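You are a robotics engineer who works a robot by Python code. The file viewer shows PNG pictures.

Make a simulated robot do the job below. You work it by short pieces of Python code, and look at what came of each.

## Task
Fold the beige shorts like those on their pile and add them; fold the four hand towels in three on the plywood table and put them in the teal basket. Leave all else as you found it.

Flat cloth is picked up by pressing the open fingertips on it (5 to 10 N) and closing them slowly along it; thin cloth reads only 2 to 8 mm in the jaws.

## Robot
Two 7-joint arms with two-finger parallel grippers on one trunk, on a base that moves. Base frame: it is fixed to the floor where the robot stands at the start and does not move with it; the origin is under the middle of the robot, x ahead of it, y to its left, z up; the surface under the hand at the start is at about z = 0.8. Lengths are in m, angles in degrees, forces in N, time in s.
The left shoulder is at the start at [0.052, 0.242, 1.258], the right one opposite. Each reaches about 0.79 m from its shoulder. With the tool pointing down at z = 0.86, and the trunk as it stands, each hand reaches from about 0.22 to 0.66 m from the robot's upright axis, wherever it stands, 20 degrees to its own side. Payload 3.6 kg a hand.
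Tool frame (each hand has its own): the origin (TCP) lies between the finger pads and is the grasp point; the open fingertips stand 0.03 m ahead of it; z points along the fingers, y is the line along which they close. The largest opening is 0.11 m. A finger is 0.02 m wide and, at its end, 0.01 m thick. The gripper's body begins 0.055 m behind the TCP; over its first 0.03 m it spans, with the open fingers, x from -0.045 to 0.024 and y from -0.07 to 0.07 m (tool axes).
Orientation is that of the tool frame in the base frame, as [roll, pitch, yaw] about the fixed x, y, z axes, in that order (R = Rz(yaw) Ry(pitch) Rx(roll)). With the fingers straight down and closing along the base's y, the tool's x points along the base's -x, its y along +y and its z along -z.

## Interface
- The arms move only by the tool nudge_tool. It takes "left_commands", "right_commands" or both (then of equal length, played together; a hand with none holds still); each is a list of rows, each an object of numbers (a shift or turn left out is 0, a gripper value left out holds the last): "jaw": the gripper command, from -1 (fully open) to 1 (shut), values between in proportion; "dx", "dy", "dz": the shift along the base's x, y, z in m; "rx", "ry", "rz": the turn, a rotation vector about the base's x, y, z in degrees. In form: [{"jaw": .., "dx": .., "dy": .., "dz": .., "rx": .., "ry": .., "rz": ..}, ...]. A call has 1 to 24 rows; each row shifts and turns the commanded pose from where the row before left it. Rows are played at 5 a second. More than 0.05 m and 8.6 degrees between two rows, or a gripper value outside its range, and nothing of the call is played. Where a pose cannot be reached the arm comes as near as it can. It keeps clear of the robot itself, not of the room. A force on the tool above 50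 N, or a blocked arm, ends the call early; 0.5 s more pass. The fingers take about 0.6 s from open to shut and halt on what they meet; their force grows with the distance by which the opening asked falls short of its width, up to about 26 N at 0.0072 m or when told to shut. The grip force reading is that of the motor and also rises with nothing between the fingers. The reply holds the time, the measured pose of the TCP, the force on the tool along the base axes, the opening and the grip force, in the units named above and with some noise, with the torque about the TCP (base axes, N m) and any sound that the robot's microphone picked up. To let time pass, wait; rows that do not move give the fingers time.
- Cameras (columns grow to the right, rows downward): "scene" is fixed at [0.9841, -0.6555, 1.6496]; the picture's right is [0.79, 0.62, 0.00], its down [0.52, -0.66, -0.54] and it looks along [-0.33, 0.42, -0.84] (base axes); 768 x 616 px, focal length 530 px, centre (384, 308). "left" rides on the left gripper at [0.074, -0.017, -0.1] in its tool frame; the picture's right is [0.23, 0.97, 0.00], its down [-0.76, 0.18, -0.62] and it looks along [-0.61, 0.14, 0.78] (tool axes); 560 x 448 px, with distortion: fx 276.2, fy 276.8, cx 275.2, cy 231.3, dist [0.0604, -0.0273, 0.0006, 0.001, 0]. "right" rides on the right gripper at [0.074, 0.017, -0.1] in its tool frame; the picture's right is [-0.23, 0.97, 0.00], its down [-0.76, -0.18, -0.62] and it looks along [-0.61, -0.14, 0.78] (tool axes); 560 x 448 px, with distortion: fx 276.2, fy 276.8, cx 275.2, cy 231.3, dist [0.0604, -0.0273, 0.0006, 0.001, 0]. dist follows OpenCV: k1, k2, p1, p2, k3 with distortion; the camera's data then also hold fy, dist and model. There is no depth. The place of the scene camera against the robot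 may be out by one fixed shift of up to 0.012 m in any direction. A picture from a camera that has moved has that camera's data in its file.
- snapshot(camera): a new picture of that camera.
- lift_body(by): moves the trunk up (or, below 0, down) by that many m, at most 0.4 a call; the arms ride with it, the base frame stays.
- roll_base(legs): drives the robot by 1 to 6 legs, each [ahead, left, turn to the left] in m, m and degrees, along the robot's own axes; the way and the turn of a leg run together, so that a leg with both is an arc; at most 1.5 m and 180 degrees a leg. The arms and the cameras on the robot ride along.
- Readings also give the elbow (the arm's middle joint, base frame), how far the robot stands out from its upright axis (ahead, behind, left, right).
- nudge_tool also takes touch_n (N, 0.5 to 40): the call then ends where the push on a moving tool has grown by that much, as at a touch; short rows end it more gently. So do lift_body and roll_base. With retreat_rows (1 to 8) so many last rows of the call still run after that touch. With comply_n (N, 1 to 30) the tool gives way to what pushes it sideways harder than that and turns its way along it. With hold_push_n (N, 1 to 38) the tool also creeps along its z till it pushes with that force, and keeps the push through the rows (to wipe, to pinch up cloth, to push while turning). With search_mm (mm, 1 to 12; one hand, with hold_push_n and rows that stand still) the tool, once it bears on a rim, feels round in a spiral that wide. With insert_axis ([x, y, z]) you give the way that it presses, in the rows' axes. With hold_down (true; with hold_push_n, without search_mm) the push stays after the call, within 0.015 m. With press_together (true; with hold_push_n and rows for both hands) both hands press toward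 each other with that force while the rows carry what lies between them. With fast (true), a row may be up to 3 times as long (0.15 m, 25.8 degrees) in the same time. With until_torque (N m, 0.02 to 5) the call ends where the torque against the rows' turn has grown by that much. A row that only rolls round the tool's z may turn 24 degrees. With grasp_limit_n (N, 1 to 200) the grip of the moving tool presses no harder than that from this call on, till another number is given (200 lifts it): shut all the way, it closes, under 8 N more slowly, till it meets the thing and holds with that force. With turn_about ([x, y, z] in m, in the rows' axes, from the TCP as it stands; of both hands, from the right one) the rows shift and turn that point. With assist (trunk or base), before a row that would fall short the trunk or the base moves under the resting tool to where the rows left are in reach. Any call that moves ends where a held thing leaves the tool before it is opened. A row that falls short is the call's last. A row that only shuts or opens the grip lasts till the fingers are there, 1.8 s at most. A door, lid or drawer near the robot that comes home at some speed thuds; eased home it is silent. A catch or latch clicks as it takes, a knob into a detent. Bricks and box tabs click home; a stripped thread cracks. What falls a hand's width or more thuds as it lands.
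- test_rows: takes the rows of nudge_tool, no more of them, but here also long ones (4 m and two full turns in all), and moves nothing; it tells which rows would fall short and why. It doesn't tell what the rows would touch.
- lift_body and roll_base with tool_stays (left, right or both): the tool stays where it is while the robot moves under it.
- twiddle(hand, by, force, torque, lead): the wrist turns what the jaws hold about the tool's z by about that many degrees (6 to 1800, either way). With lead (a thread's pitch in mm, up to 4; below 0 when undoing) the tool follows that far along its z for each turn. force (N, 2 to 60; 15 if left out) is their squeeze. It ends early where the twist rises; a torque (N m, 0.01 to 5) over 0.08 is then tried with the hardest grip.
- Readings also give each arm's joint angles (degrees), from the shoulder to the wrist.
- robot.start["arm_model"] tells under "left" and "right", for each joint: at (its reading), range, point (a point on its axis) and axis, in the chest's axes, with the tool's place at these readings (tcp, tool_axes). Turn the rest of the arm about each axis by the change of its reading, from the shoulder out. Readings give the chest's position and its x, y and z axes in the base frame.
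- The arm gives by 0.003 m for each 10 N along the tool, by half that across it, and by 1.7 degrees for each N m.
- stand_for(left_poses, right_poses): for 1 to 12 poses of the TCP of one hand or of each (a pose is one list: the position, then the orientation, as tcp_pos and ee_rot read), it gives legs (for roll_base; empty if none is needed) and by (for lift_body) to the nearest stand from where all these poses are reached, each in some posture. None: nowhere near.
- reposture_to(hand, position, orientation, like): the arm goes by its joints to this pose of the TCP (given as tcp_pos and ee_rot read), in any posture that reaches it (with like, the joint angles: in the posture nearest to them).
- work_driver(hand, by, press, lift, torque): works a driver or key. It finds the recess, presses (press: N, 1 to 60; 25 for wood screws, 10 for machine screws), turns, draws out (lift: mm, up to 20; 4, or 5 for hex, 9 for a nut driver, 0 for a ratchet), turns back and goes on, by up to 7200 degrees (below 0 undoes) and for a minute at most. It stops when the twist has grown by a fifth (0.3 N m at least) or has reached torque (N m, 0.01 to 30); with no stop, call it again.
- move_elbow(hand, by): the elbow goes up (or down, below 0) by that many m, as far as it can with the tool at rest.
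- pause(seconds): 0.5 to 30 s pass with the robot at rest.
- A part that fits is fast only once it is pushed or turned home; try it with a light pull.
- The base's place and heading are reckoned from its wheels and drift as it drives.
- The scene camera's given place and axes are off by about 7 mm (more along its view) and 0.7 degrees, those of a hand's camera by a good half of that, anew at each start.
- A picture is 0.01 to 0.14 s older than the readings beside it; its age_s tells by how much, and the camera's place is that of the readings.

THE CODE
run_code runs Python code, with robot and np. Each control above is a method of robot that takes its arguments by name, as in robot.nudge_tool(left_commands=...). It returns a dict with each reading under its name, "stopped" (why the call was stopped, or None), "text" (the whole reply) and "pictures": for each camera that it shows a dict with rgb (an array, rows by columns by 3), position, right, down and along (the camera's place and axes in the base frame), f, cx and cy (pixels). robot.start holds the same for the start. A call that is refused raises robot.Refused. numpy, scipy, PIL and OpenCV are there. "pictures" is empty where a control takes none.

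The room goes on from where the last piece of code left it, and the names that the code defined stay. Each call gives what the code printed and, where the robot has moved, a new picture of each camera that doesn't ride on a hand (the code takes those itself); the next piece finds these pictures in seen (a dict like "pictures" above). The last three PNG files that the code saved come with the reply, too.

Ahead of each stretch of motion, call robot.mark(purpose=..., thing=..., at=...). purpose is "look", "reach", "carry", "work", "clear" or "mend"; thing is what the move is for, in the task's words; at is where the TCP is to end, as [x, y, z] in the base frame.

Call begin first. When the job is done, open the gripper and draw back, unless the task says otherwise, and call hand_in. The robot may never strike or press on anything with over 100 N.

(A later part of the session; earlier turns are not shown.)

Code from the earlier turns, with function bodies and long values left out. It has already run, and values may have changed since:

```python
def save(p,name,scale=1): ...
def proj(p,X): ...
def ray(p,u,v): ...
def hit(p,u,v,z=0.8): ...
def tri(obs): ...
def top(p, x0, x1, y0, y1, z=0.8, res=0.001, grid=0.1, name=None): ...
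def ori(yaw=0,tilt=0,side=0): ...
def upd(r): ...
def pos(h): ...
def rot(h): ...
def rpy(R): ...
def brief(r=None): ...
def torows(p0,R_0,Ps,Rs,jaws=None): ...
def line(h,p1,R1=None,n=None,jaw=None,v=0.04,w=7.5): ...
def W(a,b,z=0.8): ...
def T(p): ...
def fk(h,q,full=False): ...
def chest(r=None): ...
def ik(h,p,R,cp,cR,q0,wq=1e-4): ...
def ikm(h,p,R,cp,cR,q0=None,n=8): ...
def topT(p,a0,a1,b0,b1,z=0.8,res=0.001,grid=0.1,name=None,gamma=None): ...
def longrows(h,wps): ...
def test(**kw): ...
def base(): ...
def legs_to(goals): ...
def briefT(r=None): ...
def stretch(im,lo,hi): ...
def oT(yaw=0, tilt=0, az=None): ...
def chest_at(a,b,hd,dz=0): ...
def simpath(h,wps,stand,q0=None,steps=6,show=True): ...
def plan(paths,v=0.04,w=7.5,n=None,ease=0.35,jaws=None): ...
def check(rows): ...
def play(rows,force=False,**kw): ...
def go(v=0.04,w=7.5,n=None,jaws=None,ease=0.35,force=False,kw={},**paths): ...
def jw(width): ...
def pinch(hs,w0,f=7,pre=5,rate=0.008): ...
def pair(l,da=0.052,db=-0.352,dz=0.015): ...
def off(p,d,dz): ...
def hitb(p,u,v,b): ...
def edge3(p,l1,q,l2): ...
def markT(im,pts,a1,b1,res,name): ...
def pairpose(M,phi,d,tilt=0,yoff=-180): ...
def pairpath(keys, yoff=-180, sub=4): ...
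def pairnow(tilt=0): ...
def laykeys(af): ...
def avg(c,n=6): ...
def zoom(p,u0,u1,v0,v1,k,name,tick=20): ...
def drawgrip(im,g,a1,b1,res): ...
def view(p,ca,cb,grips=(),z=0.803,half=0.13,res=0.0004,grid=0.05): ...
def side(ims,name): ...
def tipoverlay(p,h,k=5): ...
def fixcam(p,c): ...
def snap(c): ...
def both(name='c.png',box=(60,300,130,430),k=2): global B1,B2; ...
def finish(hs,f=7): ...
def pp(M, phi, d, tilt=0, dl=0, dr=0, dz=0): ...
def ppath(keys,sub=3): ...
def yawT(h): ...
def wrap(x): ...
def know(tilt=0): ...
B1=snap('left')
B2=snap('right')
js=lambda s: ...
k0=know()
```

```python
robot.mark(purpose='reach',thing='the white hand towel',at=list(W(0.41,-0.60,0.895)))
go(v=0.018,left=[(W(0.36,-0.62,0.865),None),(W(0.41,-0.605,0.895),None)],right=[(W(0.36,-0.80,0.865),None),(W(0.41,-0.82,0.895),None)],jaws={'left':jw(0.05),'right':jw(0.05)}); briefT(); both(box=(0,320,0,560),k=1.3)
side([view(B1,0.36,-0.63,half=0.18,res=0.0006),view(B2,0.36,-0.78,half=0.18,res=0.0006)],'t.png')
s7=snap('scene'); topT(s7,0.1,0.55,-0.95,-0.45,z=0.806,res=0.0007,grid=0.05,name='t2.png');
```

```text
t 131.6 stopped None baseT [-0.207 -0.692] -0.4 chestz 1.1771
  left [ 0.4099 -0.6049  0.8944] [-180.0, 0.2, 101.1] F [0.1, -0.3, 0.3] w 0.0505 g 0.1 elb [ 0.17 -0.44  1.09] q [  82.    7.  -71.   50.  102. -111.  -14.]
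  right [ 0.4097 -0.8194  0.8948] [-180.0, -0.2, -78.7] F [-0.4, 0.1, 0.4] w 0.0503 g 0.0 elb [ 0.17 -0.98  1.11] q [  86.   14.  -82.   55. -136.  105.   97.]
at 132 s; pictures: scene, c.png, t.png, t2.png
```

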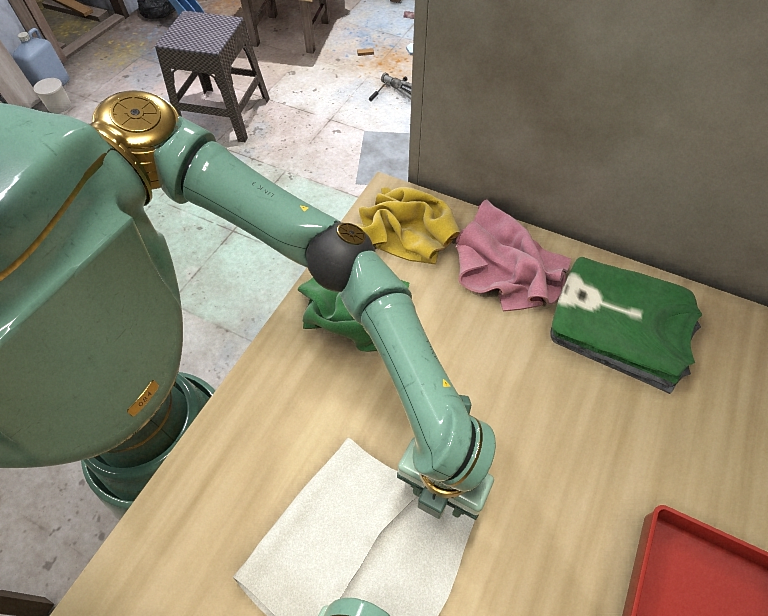

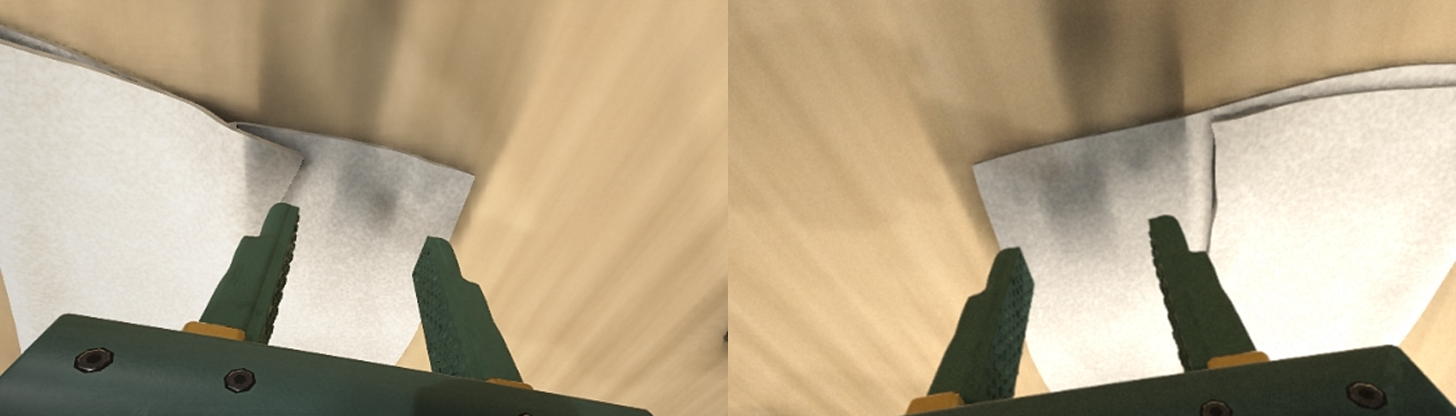

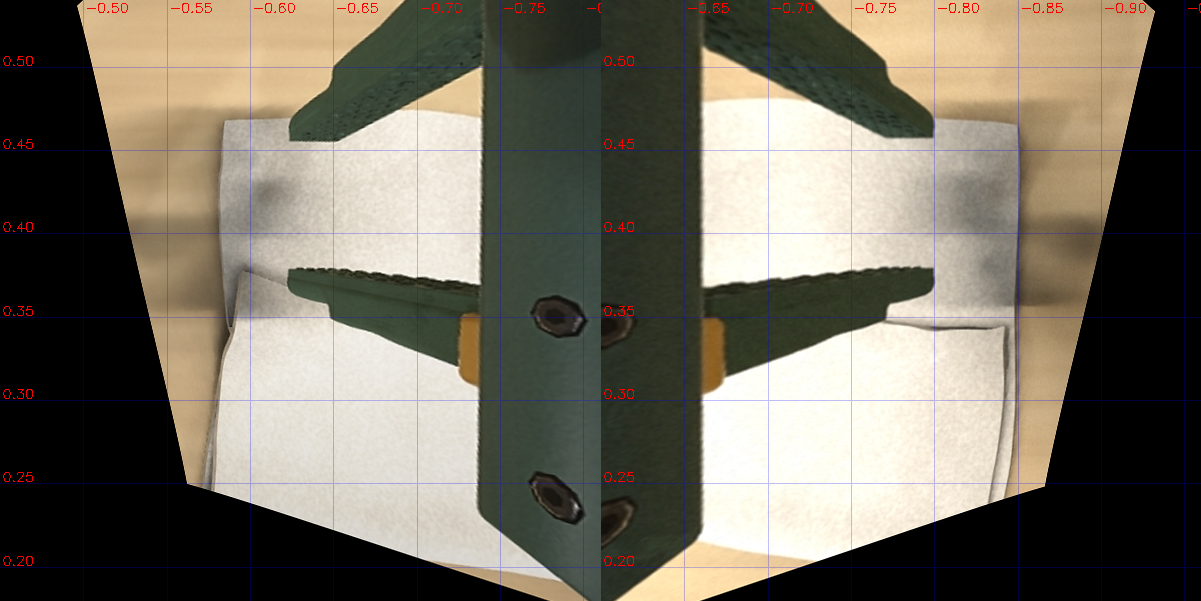

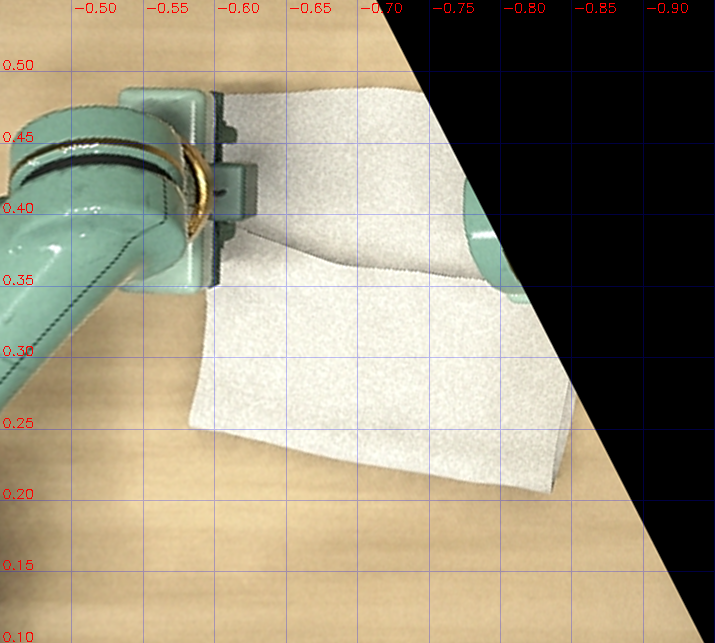

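```python
robot.mark(purpose='reach',thing='the white hand towel',at=list(W(0.442,-0.604,0.833)))
upd(robot.roll_base(legs=legs_to([(-0.17,-0.70,0)]))); briefT()
B1=snap('left');B2=snap('right')
side([view(B1,0.42,-0.63,[(0.442,-0.604,-90,0.043)],half=0.1,res=0.0004),view(B2,0.42,-0.8,[(0.440,-0.831,-90,0.043)],half=0.1,res=0.0004)],'t.png')
```

```text
t 133.1 stopped None baseT [-0.175 -0.698] 0.3 chestz 1.177
  left [ 0.446  -0.6107  0.8941] [179.9, 0.1, 101.5] F [0.4, -0.3, -0.1] w 0.0505 g 0.0 elb [ 0.21 -0.45  1.09] q [  82.    7.  -71.   50.  102. -111.  -14.]
  right [ 0.4468 -0.8256  0.8947] [-180.0, -0.3, -78.4] F [-0.5, 0.3, 0.2] w 0.0503 g 0.0 elb [ 0.21 -0.99  1.11] q [  86.   14.  -82.   55. -137.  105.   97.]
at 133 s; pictures: scene, t.png
```

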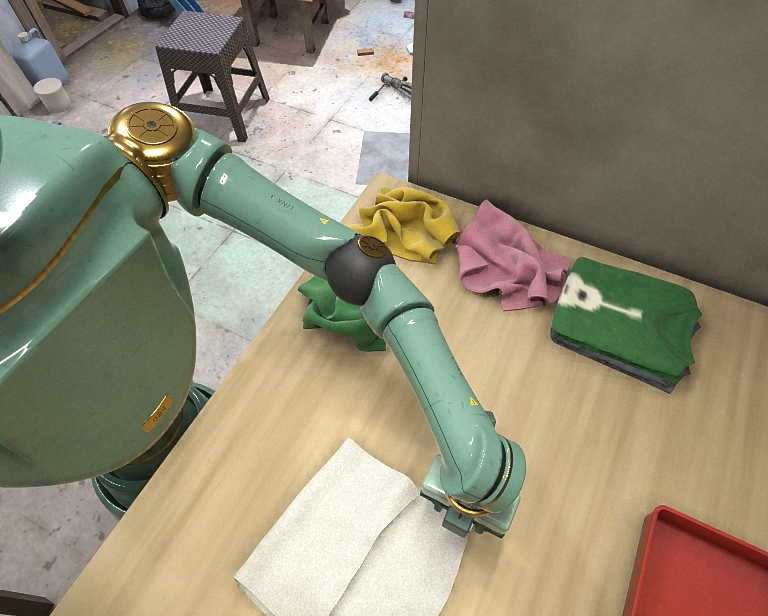

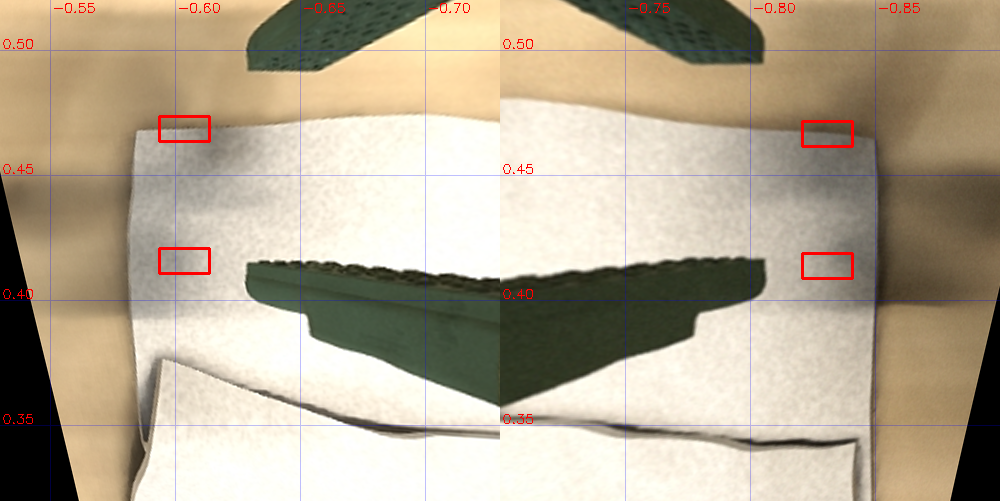

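```python
def pinch(hs,w0,f=8,pre=4,rate=0.007):
    w=w0
    for it in range(4):
        n=max(1,int(np.ceil(w/rate))); js=np.linspace(jw(w),1,n+1)[1:]
        rows=[{'dz':0}]*(pre if it==0 else 1)+[{'jaw':float(j)} for j in js]
        r=upd(robot.nudge_tool(**{h+'_commands':rows for h in hs},hold_push_n=f))
        if not r['stopped']: return r
        print('STOP',r['stopped'])
        if 'left the tool' not in r['stopped']: return r
        w=min(r[h+'_width'] for h in hs)
    return r
go(v=0.02,left=[(W(0.4415,-0.604,0.839),oT(-90))],right=[(W(0.440,-0.831,0.839),oT(-270))],jaws={'left':jw(0.043),'right':jw(0.043)})
robot.mark(purpose='work',thing='the white hand towel',at=list(W(0.4415,-0.604,0.833)))
pinch(['left','right'],0.043); briefT(); both()
```

```text
t 141.8 stopped None baseT [-0.175 -0.698] 0.3 chestz 1.1772
  left [ 0.4407 -0.6044  0.8319] [179.7, 0.2, 101.0] F [0.0, -0.5, 8.5] w 0.0072 g 5.8 elb [ 0.2  -0.45  1.06] q [  76.    6.  -71.   45.   94. -102.  -22.]
  right [ 0.4389 -0.8304  0.8331] [180.0, 0.1, -78.7] F [-1.1, -0.9, 7.8] w 0.0063 g 5.7 elb [ 0.2  -0.99  1.07] q [  79.   14.  -81.   52. -137.   98.   99.]
at 142 s; pictures: scene, c.png
```

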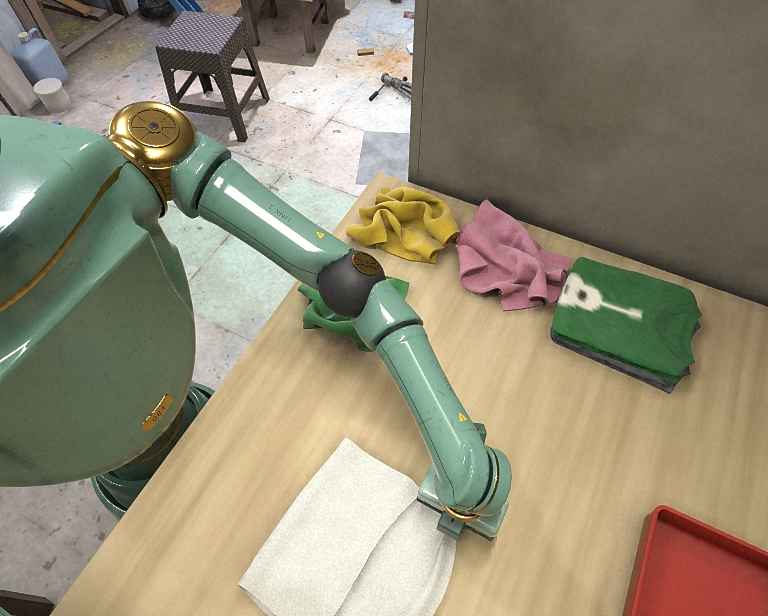

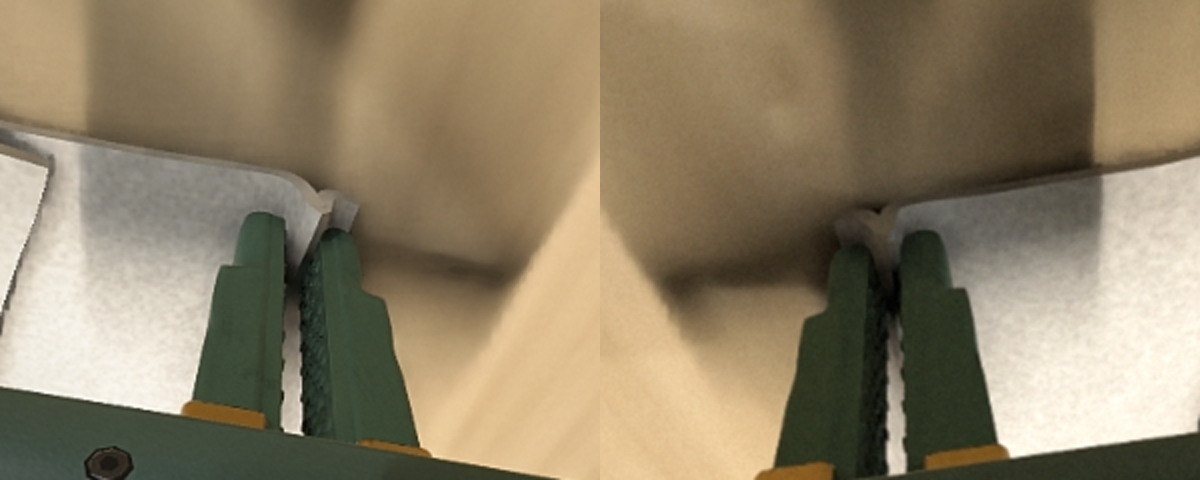

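```python
r=upd(robot.nudge_tool(left_commands=[{'jaw':1.0}],right_commands=[{'jaw':1.0}])); briefT(); both()
s7=snap('scene'); topT(s7,0.1,0.55,-0.95,-0.45,z=0.806,res=0.0007,grid=0.05,name='t2.png');
```

```text
t 142.1 stopped None baseT [-0.175 -0.698] 0.3 chestz 1.1772
  left [ 0.4407 -0.6044  0.8319] [179.7, 0.2, 101.0] F [0.3, -0.2, 8.1] w 0.0072 g 6.6 elb [ 0.2  -0.45  1.06] q [  76.    6.  -71.   45.   94. -102.  -22.]
  right [ 0.4389 -0.8304  0.8331] [180.0, 0.1, -78.7] F [-1.0, -0.8, 7.8] w 0.0063 g 5.6 elb [ 0.2  -0.99  1.07] q [  79.   14.  -81.   52. -137.   98.   99.]
at 142 s; pictures: scene, c.png, t2.png
```

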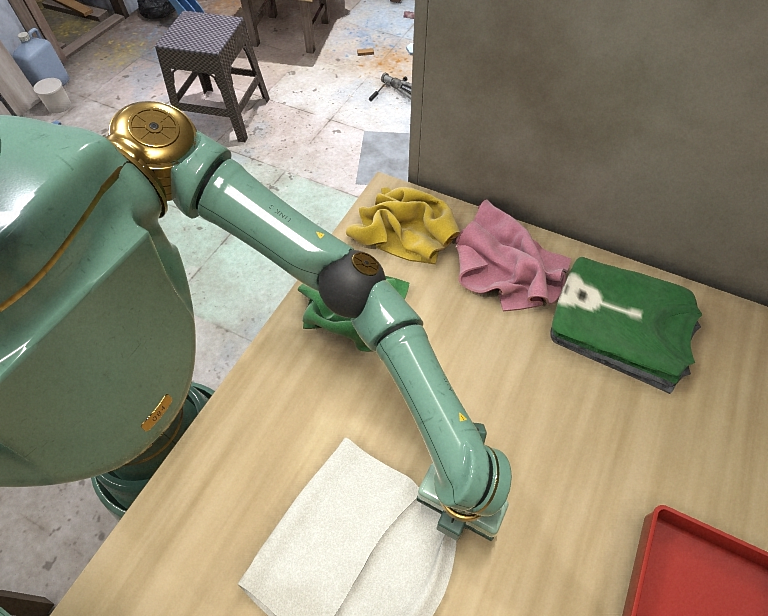

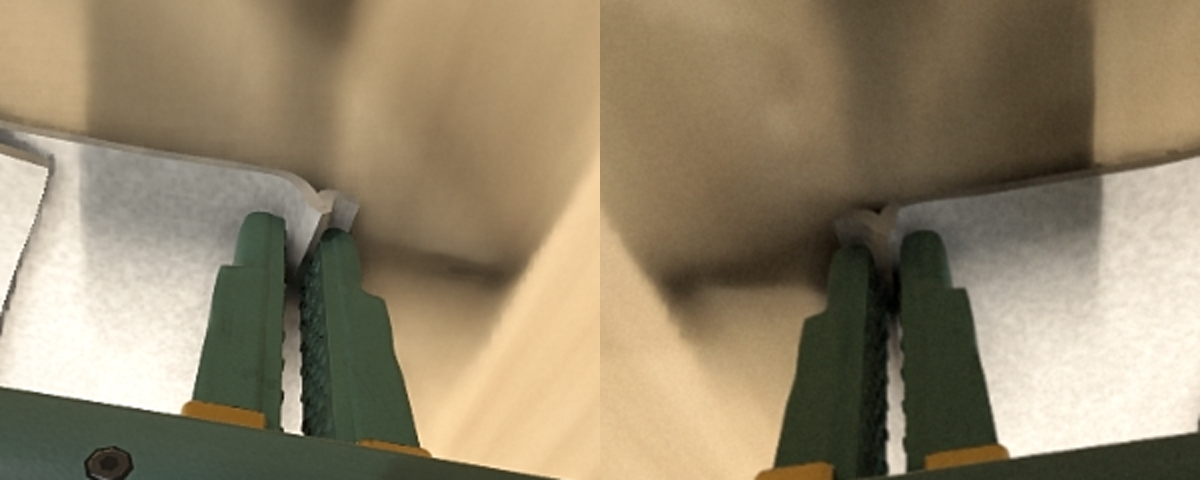

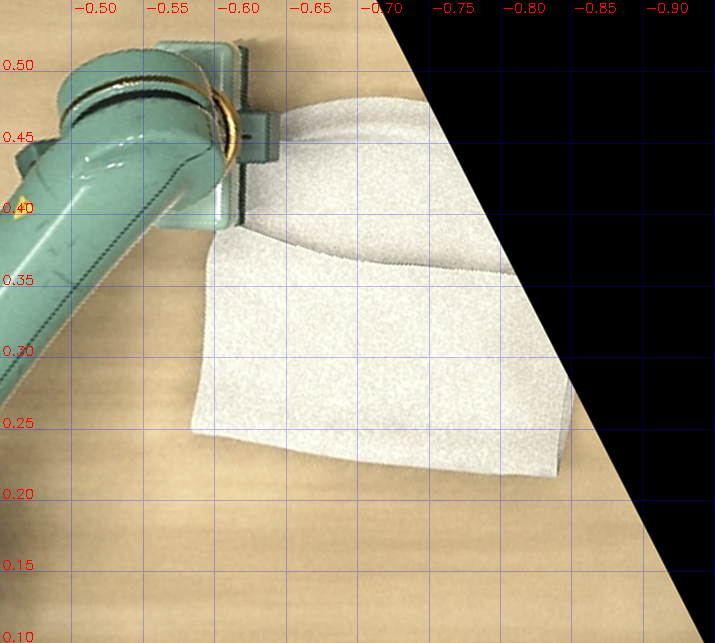

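```python
r=upd(robot.nudge_tool(left_commands=[{'jaw':0.9},{'jaw':1.0},{'jaw':1.0}],right_commands=[{'jaw':0.9},{'jaw':1.0},{'jaw':1.0}])); briefT(); print(r['text'][-400:]); both()
```

```text
t 148.7 stopped None baseT [-0.175 -0.698] 0.3 chestz 1.1771
  left [ 0.4417 -0.6048  0.8331] [179.9, 0.1, 101.1] F [-0.2, -0.5, 2.4] w 0.0065 g 3.8 elb [ 0.2  -0.45  1.06] q [  76.    6.  -71.   45.   95. -102.  -21.]
  right [ 0.4397 -0.8302  0.8343] [180.0, 0.1, -78.7] F [-0.9, 0.2, 1.4] w 0.0059 g 4.4 elb [ 0.2  -0.99  1.08] q [  80.   14.  -81.   52. -137.   98.   99.]
 -0.8741, 1.0751]
left joints allow a turn about the tool's z of: [150.0, -190.0]
right joints allow a turn about the tool's z of: [80.0, -280.0]
trunk travel left (down, up): [-0.29, 0.473]
robot x, y, heading: [0.3643, -0.6637, 11.5]
stands out: [0.67, 0.31, 0.32, 0.36]
chest position: [0.424, -0.6534, 1.1771]
chest axes: [[0.9679, 0.1965, -0.1566], [-0.199, 0.98, 0.0], [0.1534, 0.0311, 0.9877]]
at 149 s; pictures: scene, c.png
```

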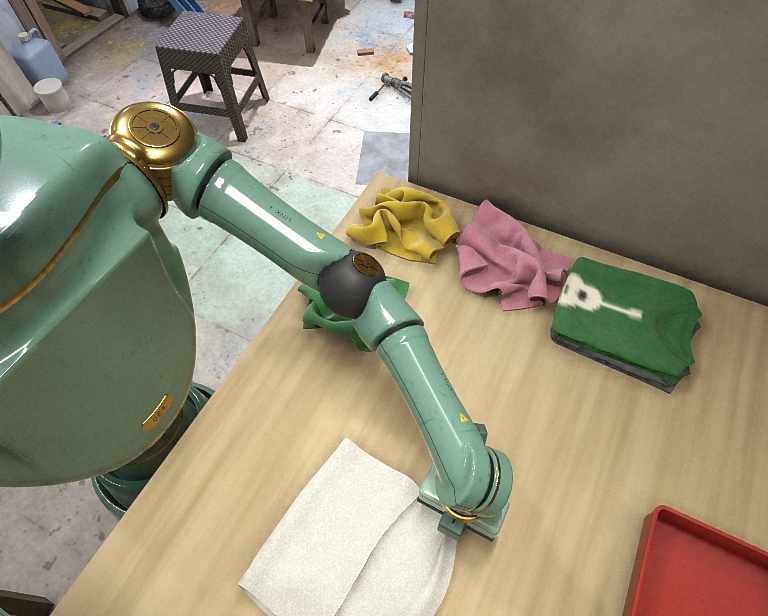

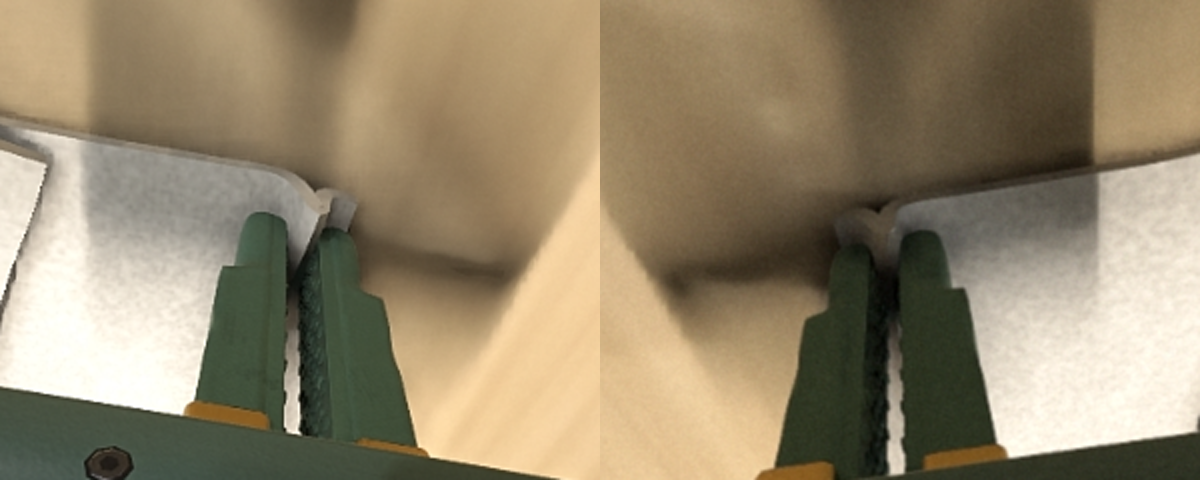

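```python
robot.mark(purpose='work',thing='the white hand towel',at=list(W(0.45,-0.61,0.90)))
go(v=0.012,left=[(W(0.462,-0.608,0.86),oT(-93,6)),(W(0.455,-0.61,0.905),oT(-96,4))],right=[(W(0.436,-0.833,0.86),oT(-273,0)),(W(0.42,-0.833,0.905),oT(-276,0))],jaws={'left':1.0,'right':1.0}); briefT(); both(box=(0,320,0,560),k=1.3)
s7=snap('scene'); topT(s7,0.1,0.55,-0.95,-0.45,z=0.806,res=0.0007,grid=0.05,name='t2.png');
```

```text
t 150.7 stopped None baseT [-0.175 -0.698] 0.3 chestz 1.1771
  left [ 0.4544 -0.6088  0.8996] [175.8, -0.4, 95.3] F [0.3, -1.3, -0.2] w 0.0061 g 2.5 elb [ 0.2  -0.44  1.09] q [  81.    8.  -70.   53.   98. -109.  -20.]
  right [ 0.4198 -0.8337  0.8995] [-179.7, -0.2, -85.0] F [-0.4, 0.9, -0.1] w 0.0055 g 4.0 elb [ 0.2  -1.02  1.1 ] q [  85.   21.  -81.   68. -138.  107.  109.]
at 151 s; pictures: scene, c.png, t2.png
```

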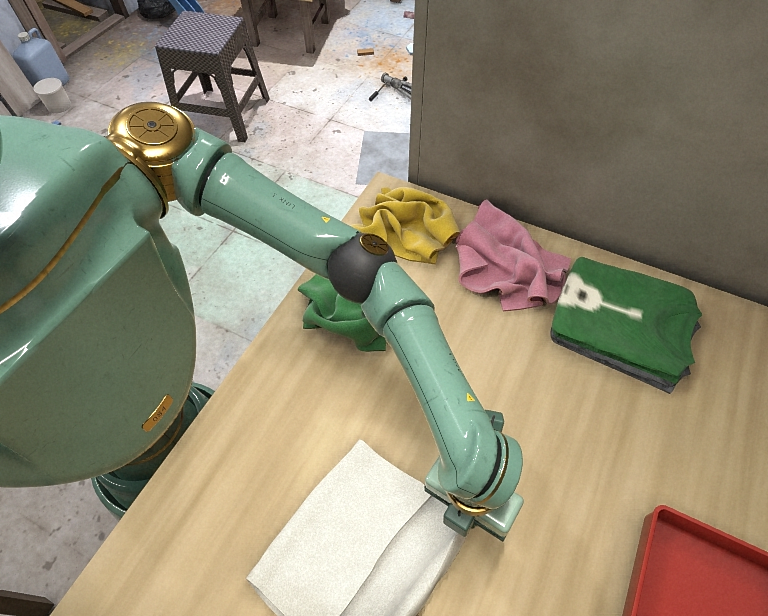

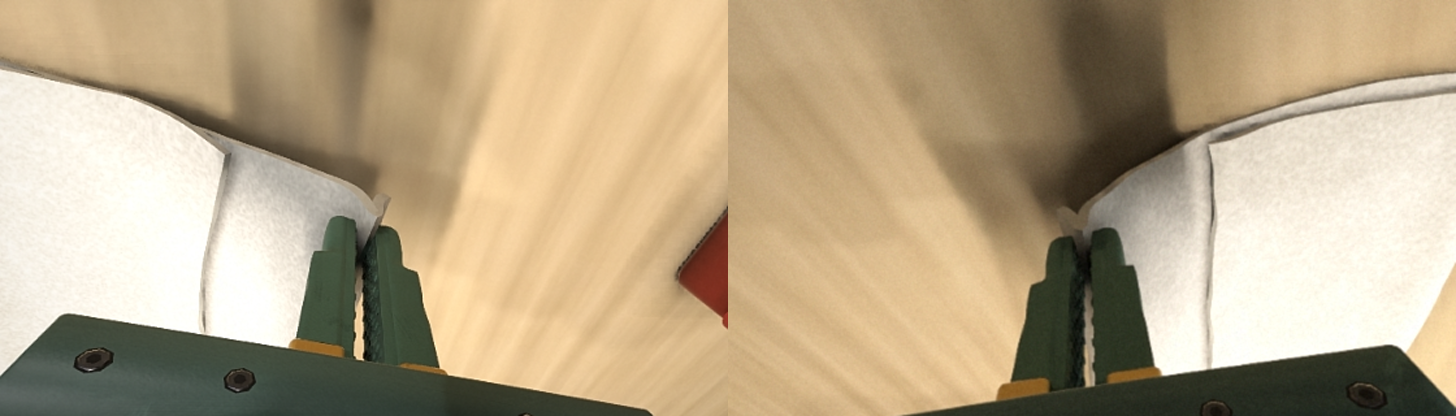

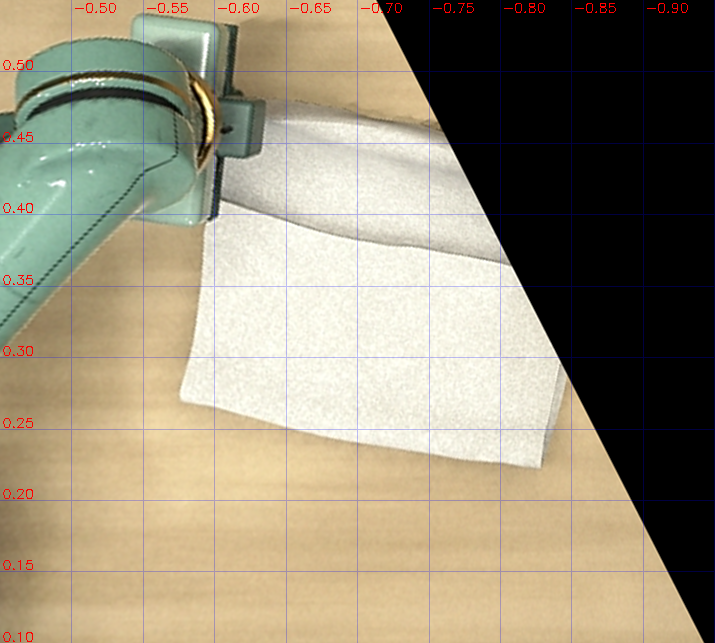

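```python
robot.mark(purpose='work',thing='the white hand towel',at=list(W(0.31,-0.59,0.858)))
k0=know(); print(np.round(k0,3))
play(plan(ppath([k0,[0.385,-0.716,0.918,80,0.225],[0.325,-0.707,0.895,79.3,0.225],[0.289,-0.701,0.858,79.3,0.225]]),v=0.017)); briefT(); both(box=(0,320,0,560),k=1.3)
s7=snap('scene'); topT(s7,0.1,0.55,-0.95,-0.45,z=0.81,res=0.0007,grid=0.05,name='t2.png');
```

```text
[ 0.437 -0.721  0.9   81.243  0.228  0.     2.828  2.559  0.   ]
t 153.8 stopped None baseT [-0.175 -0.698] 0.3 chestz 1.1771
  left [ 0.3094 -0.5909  0.8583] [-179.8, 0.0, 90.4] F [0.3, -0.2, 0.4] w 0.0059 g 2.4 elb [ 0.16 -0.34  1.04] q [  71.   27.  -75.   96.  104. -115.    2.]
  right [ 0.2674 -0.8115  0.8586] [179.6, -0.1, -89.3] F [-0.2, 0.2, 0.3] w 0.0055 g 4.2 elb [ 0.16 -1.08  1.06] q [  74.   32.  -82.  107. -147.  110.  139.]
at 154 s; pictures: scene, c.png, t2.png
```

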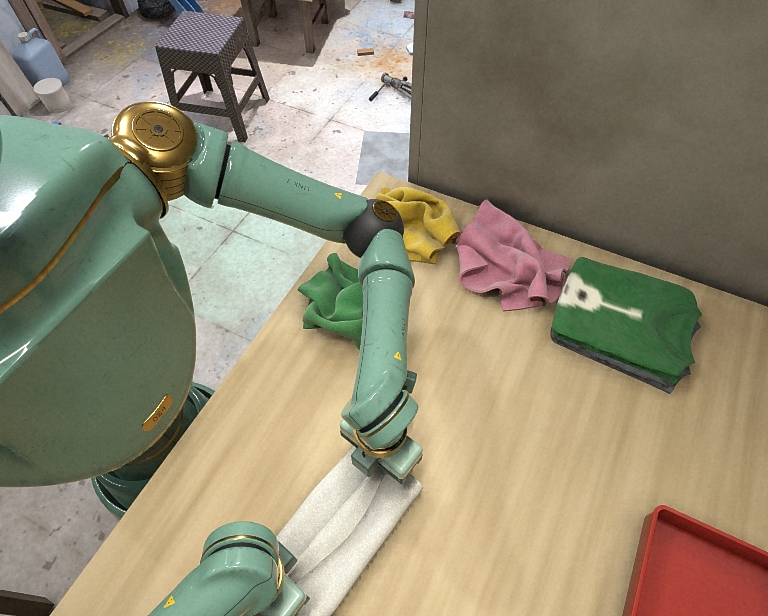

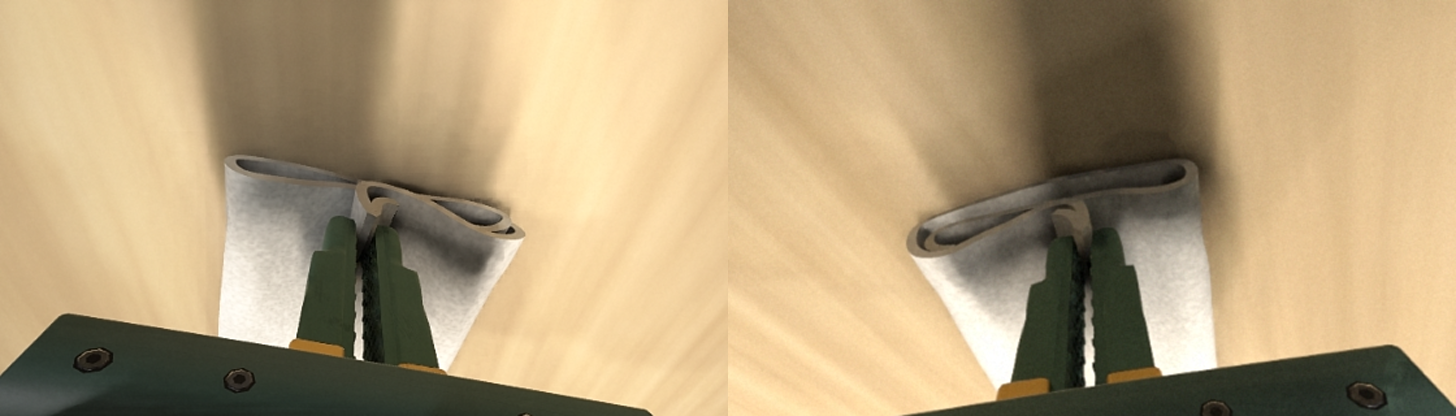

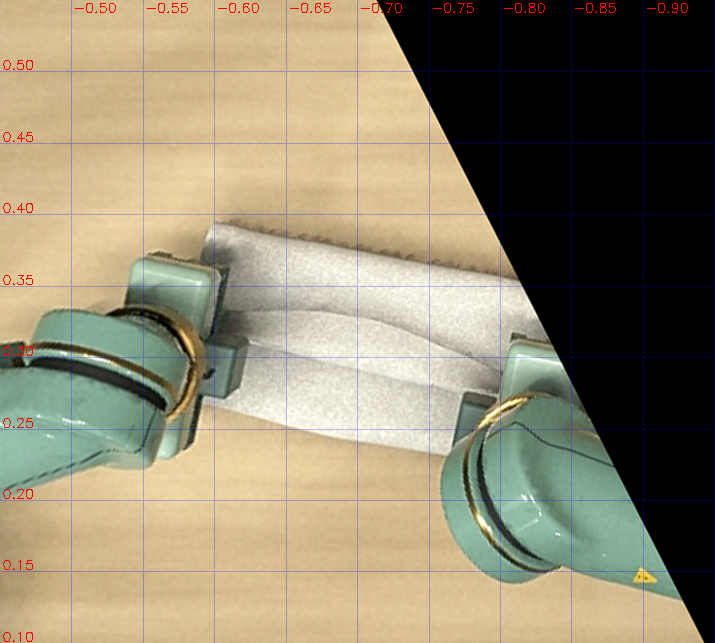

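```python
robot.mark(purpose='clear',thing='the white hand towel',at=list(W(0.31,-0.60,0.90)))
k0=know()
js=lambda s: jw(min(0.06,0.008+0.052*s/0.5))
rows=plan(ppath([k0,[0.275,-0.699,0.866,79.3,0.225],[0.272,-0.698,0.905,79.3,0.225]],sub=1),v=0.009,ease=0.3,jaws={'left':js,'right':js})
play(rows); briefT(); both(box=(0,320,0,560),k=1.3)
s7=snap('scene'); topT(s7,0.1,0.55,-0.95,-0.45,z=0.81,res=0.0007,grid=0.05,name='t2.png');
```

```text
t 155.6 stopped None baseT [-0.175 -0.698] 0.3 chestz 1.1771
  left [ 0.2932 -0.5867  0.9049] [-179.9, 0.1, 90.5] F [0.0, -0.6, 0.4] w 0.06 g 0.1 elb [ 0.17 -0.33  1.07] q [  77.   30.  -77.  104.  112. -118.   10.]
  right [ 0.2512 -0.8085  0.9047] [179.9, 0.2, -89.6] F [-0.1, 0.4, 0.1] w 0.0602 g 0.1 elb [ 0.17 -1.09  1.08] q [  78.   33.  -81.  114. -145.  116.  141.]
at 156 s; pictures: scene, c.png, t2.png
```

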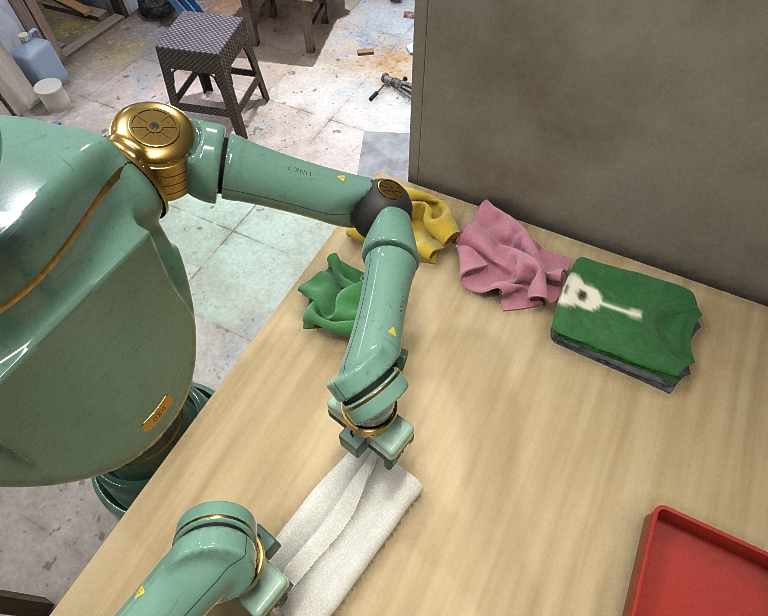

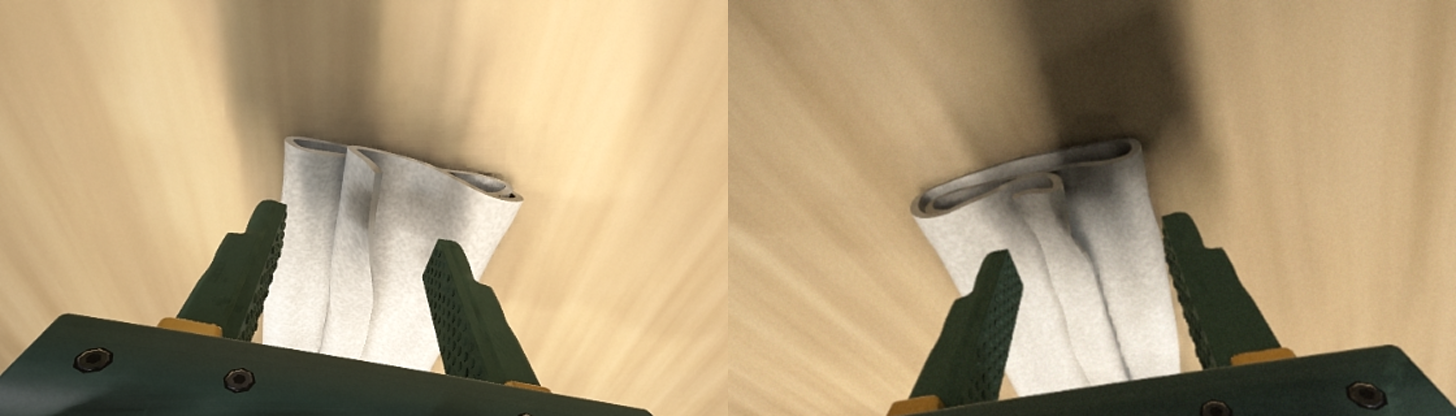

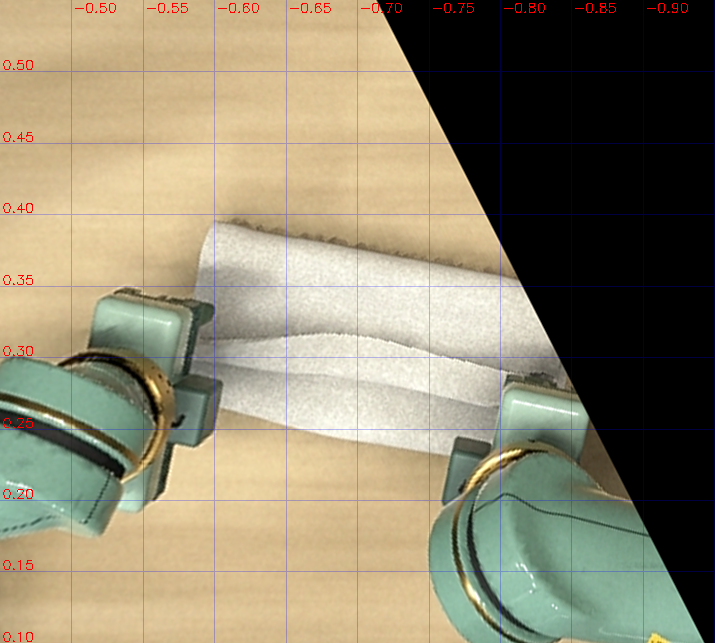

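```python
B1=avg('left',3);B2=avg('right',3)
zoom(B1,190,420,80,290,5,'l.png'); zoom(B2,120,360,80,310,5,'r.png')
s7=avg('scene',3); zoom(s7,260,440,430,616,5,'c.png')
```

```text
at 156 s; pictures: l.png, r.png, c.png
```

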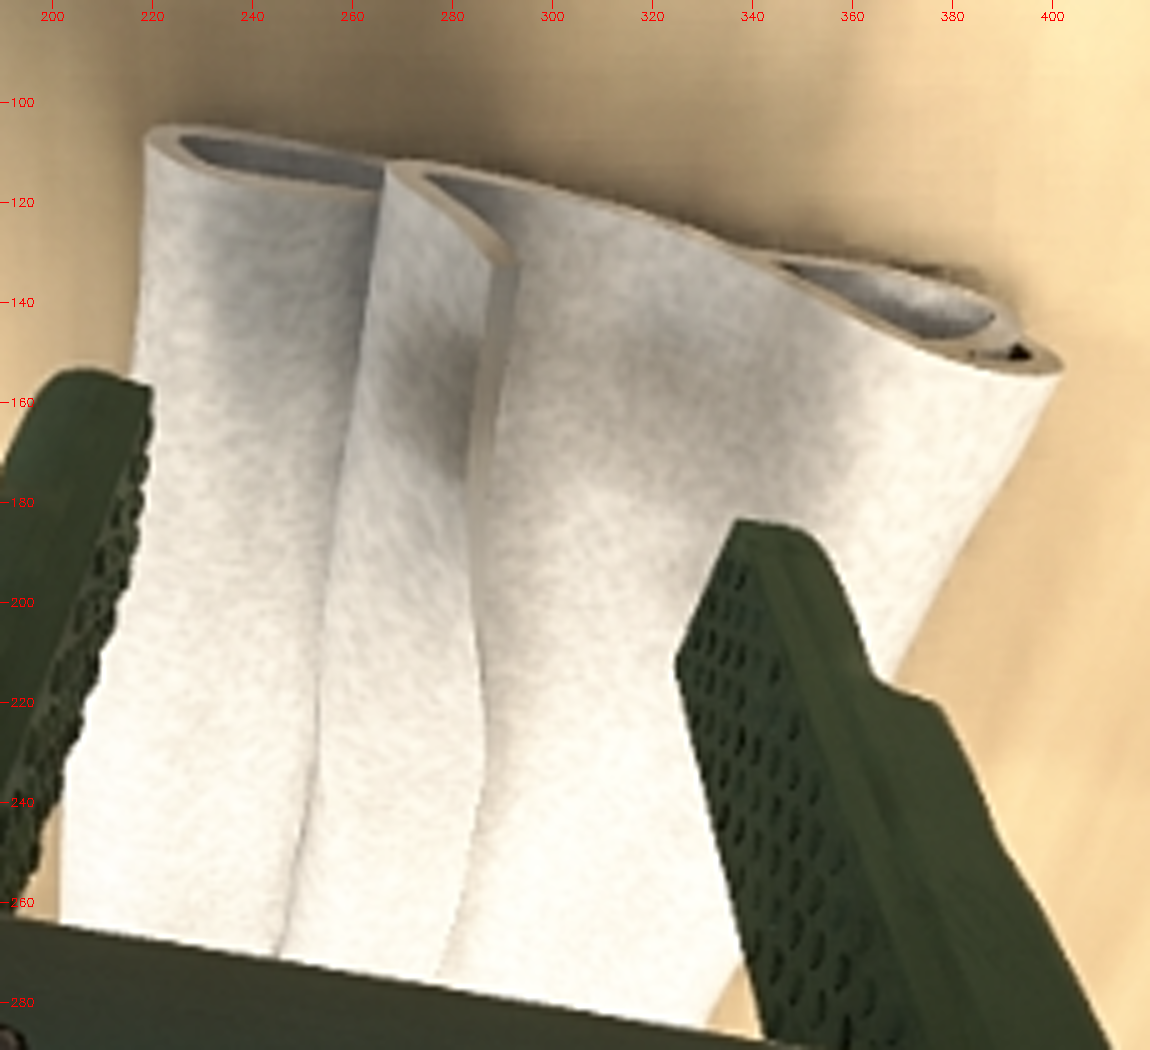

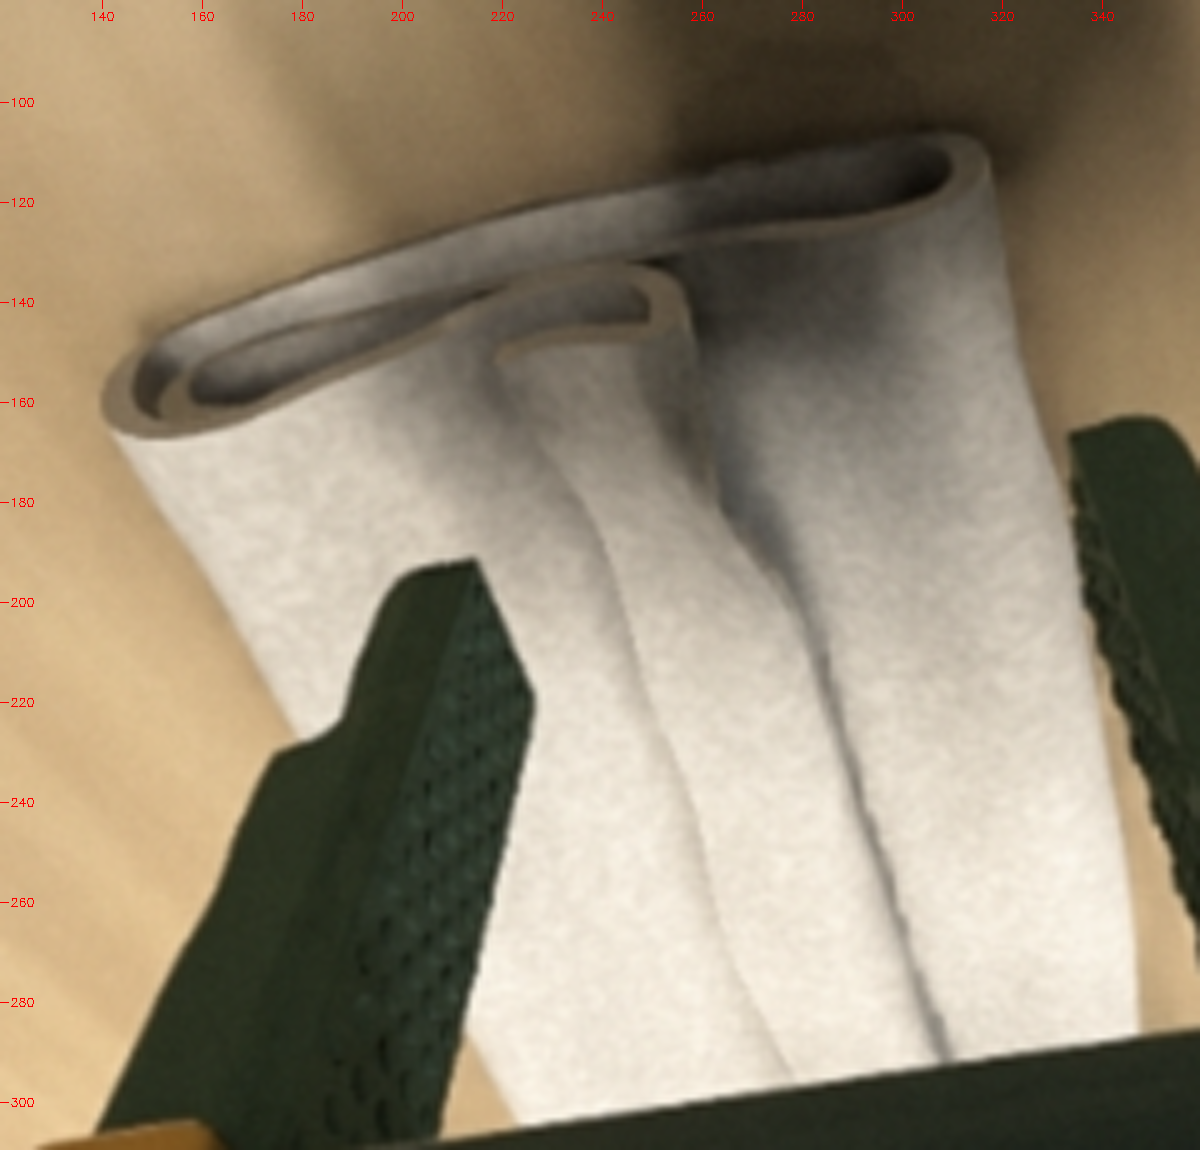

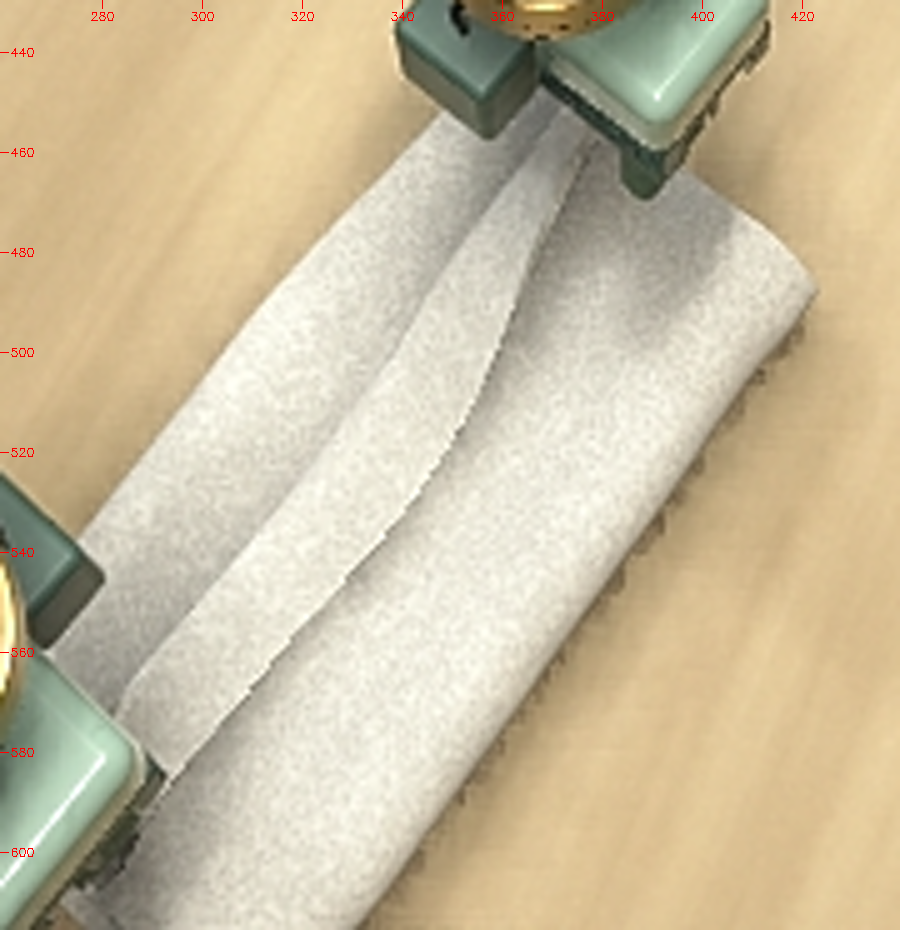

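```python
robot.mark(purpose='mend',thing='the white hand towel',at=list(W(0.21,-0.61,0.875)))
def nk(n,z,d=0.165,M0=(0.231,-0.69),phi=79.3):
    return [M0[0]+n*np.cos(np.radians(phi-90)),M0[1]+n*np.sin(np.radians(phi-90)),z,phi,d]
k0=know()
play(plan(ppath([k0,nk(0.031,0.87),nk(0.031,0.849)],sub=1),v=0.014,jaws={'left':jw(0.085),'right':jw(0.085)})); briefT(); both('c0.png')
play(plan(ppath([know(),nk(0.005,0.849),nk(-0.018,0.856),nk(-0.035,0.875)],sub=1),v=0.009)); briefT(); both()
```

```text
t 157.2 stopped None baseT [-0.175 -0.698] 0.3 chestz 1.1771
  left [ 0.2769 -0.6155  0.8488] [179.9, -0.2, 90.5] F [0.4, -0.4, -0.2] w 0.0849 g 0.0 elb [ 0.16 -0.35  1.04] q [  70.   25.  -79.  101.  102. -114.    9.]
  right [ 0.2467 -0.7767  0.8486] [-179.6, 0.0, -89.6] F [-0.4, -0.2, 0.5] w 0.0851 g 0.1 elb [ 0.17 -1.06  1.05] q [  72.   27.  -84.  108. -151.  111.  145.]
t 159.7 stopped None baseT [-0.175 -0.698] 0.3 chestz 1.1779
  left [ 0.2112 -0.6018  0.8752] [-179.9, 0.1, 90.5] F [0.1, -0.1, 0.0] w 0.0849 g 0.1 elb [ 0.16 -0.32  1.05] q [  72.   32.  -82.  119.  106. -116.   23.]
  right [ 0.1808 -0.7645  0.8753] [179.7, 0.1, -89.5] F [-0.1, 0.1, 0.3] w 0.0851 g 0.0 elb [ 0.17 -1.05  1.05] q [  72.   27.  -85.  122. -154.  118.  154.]
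at 160 s; pictures: scene, c0.png, c.png
```

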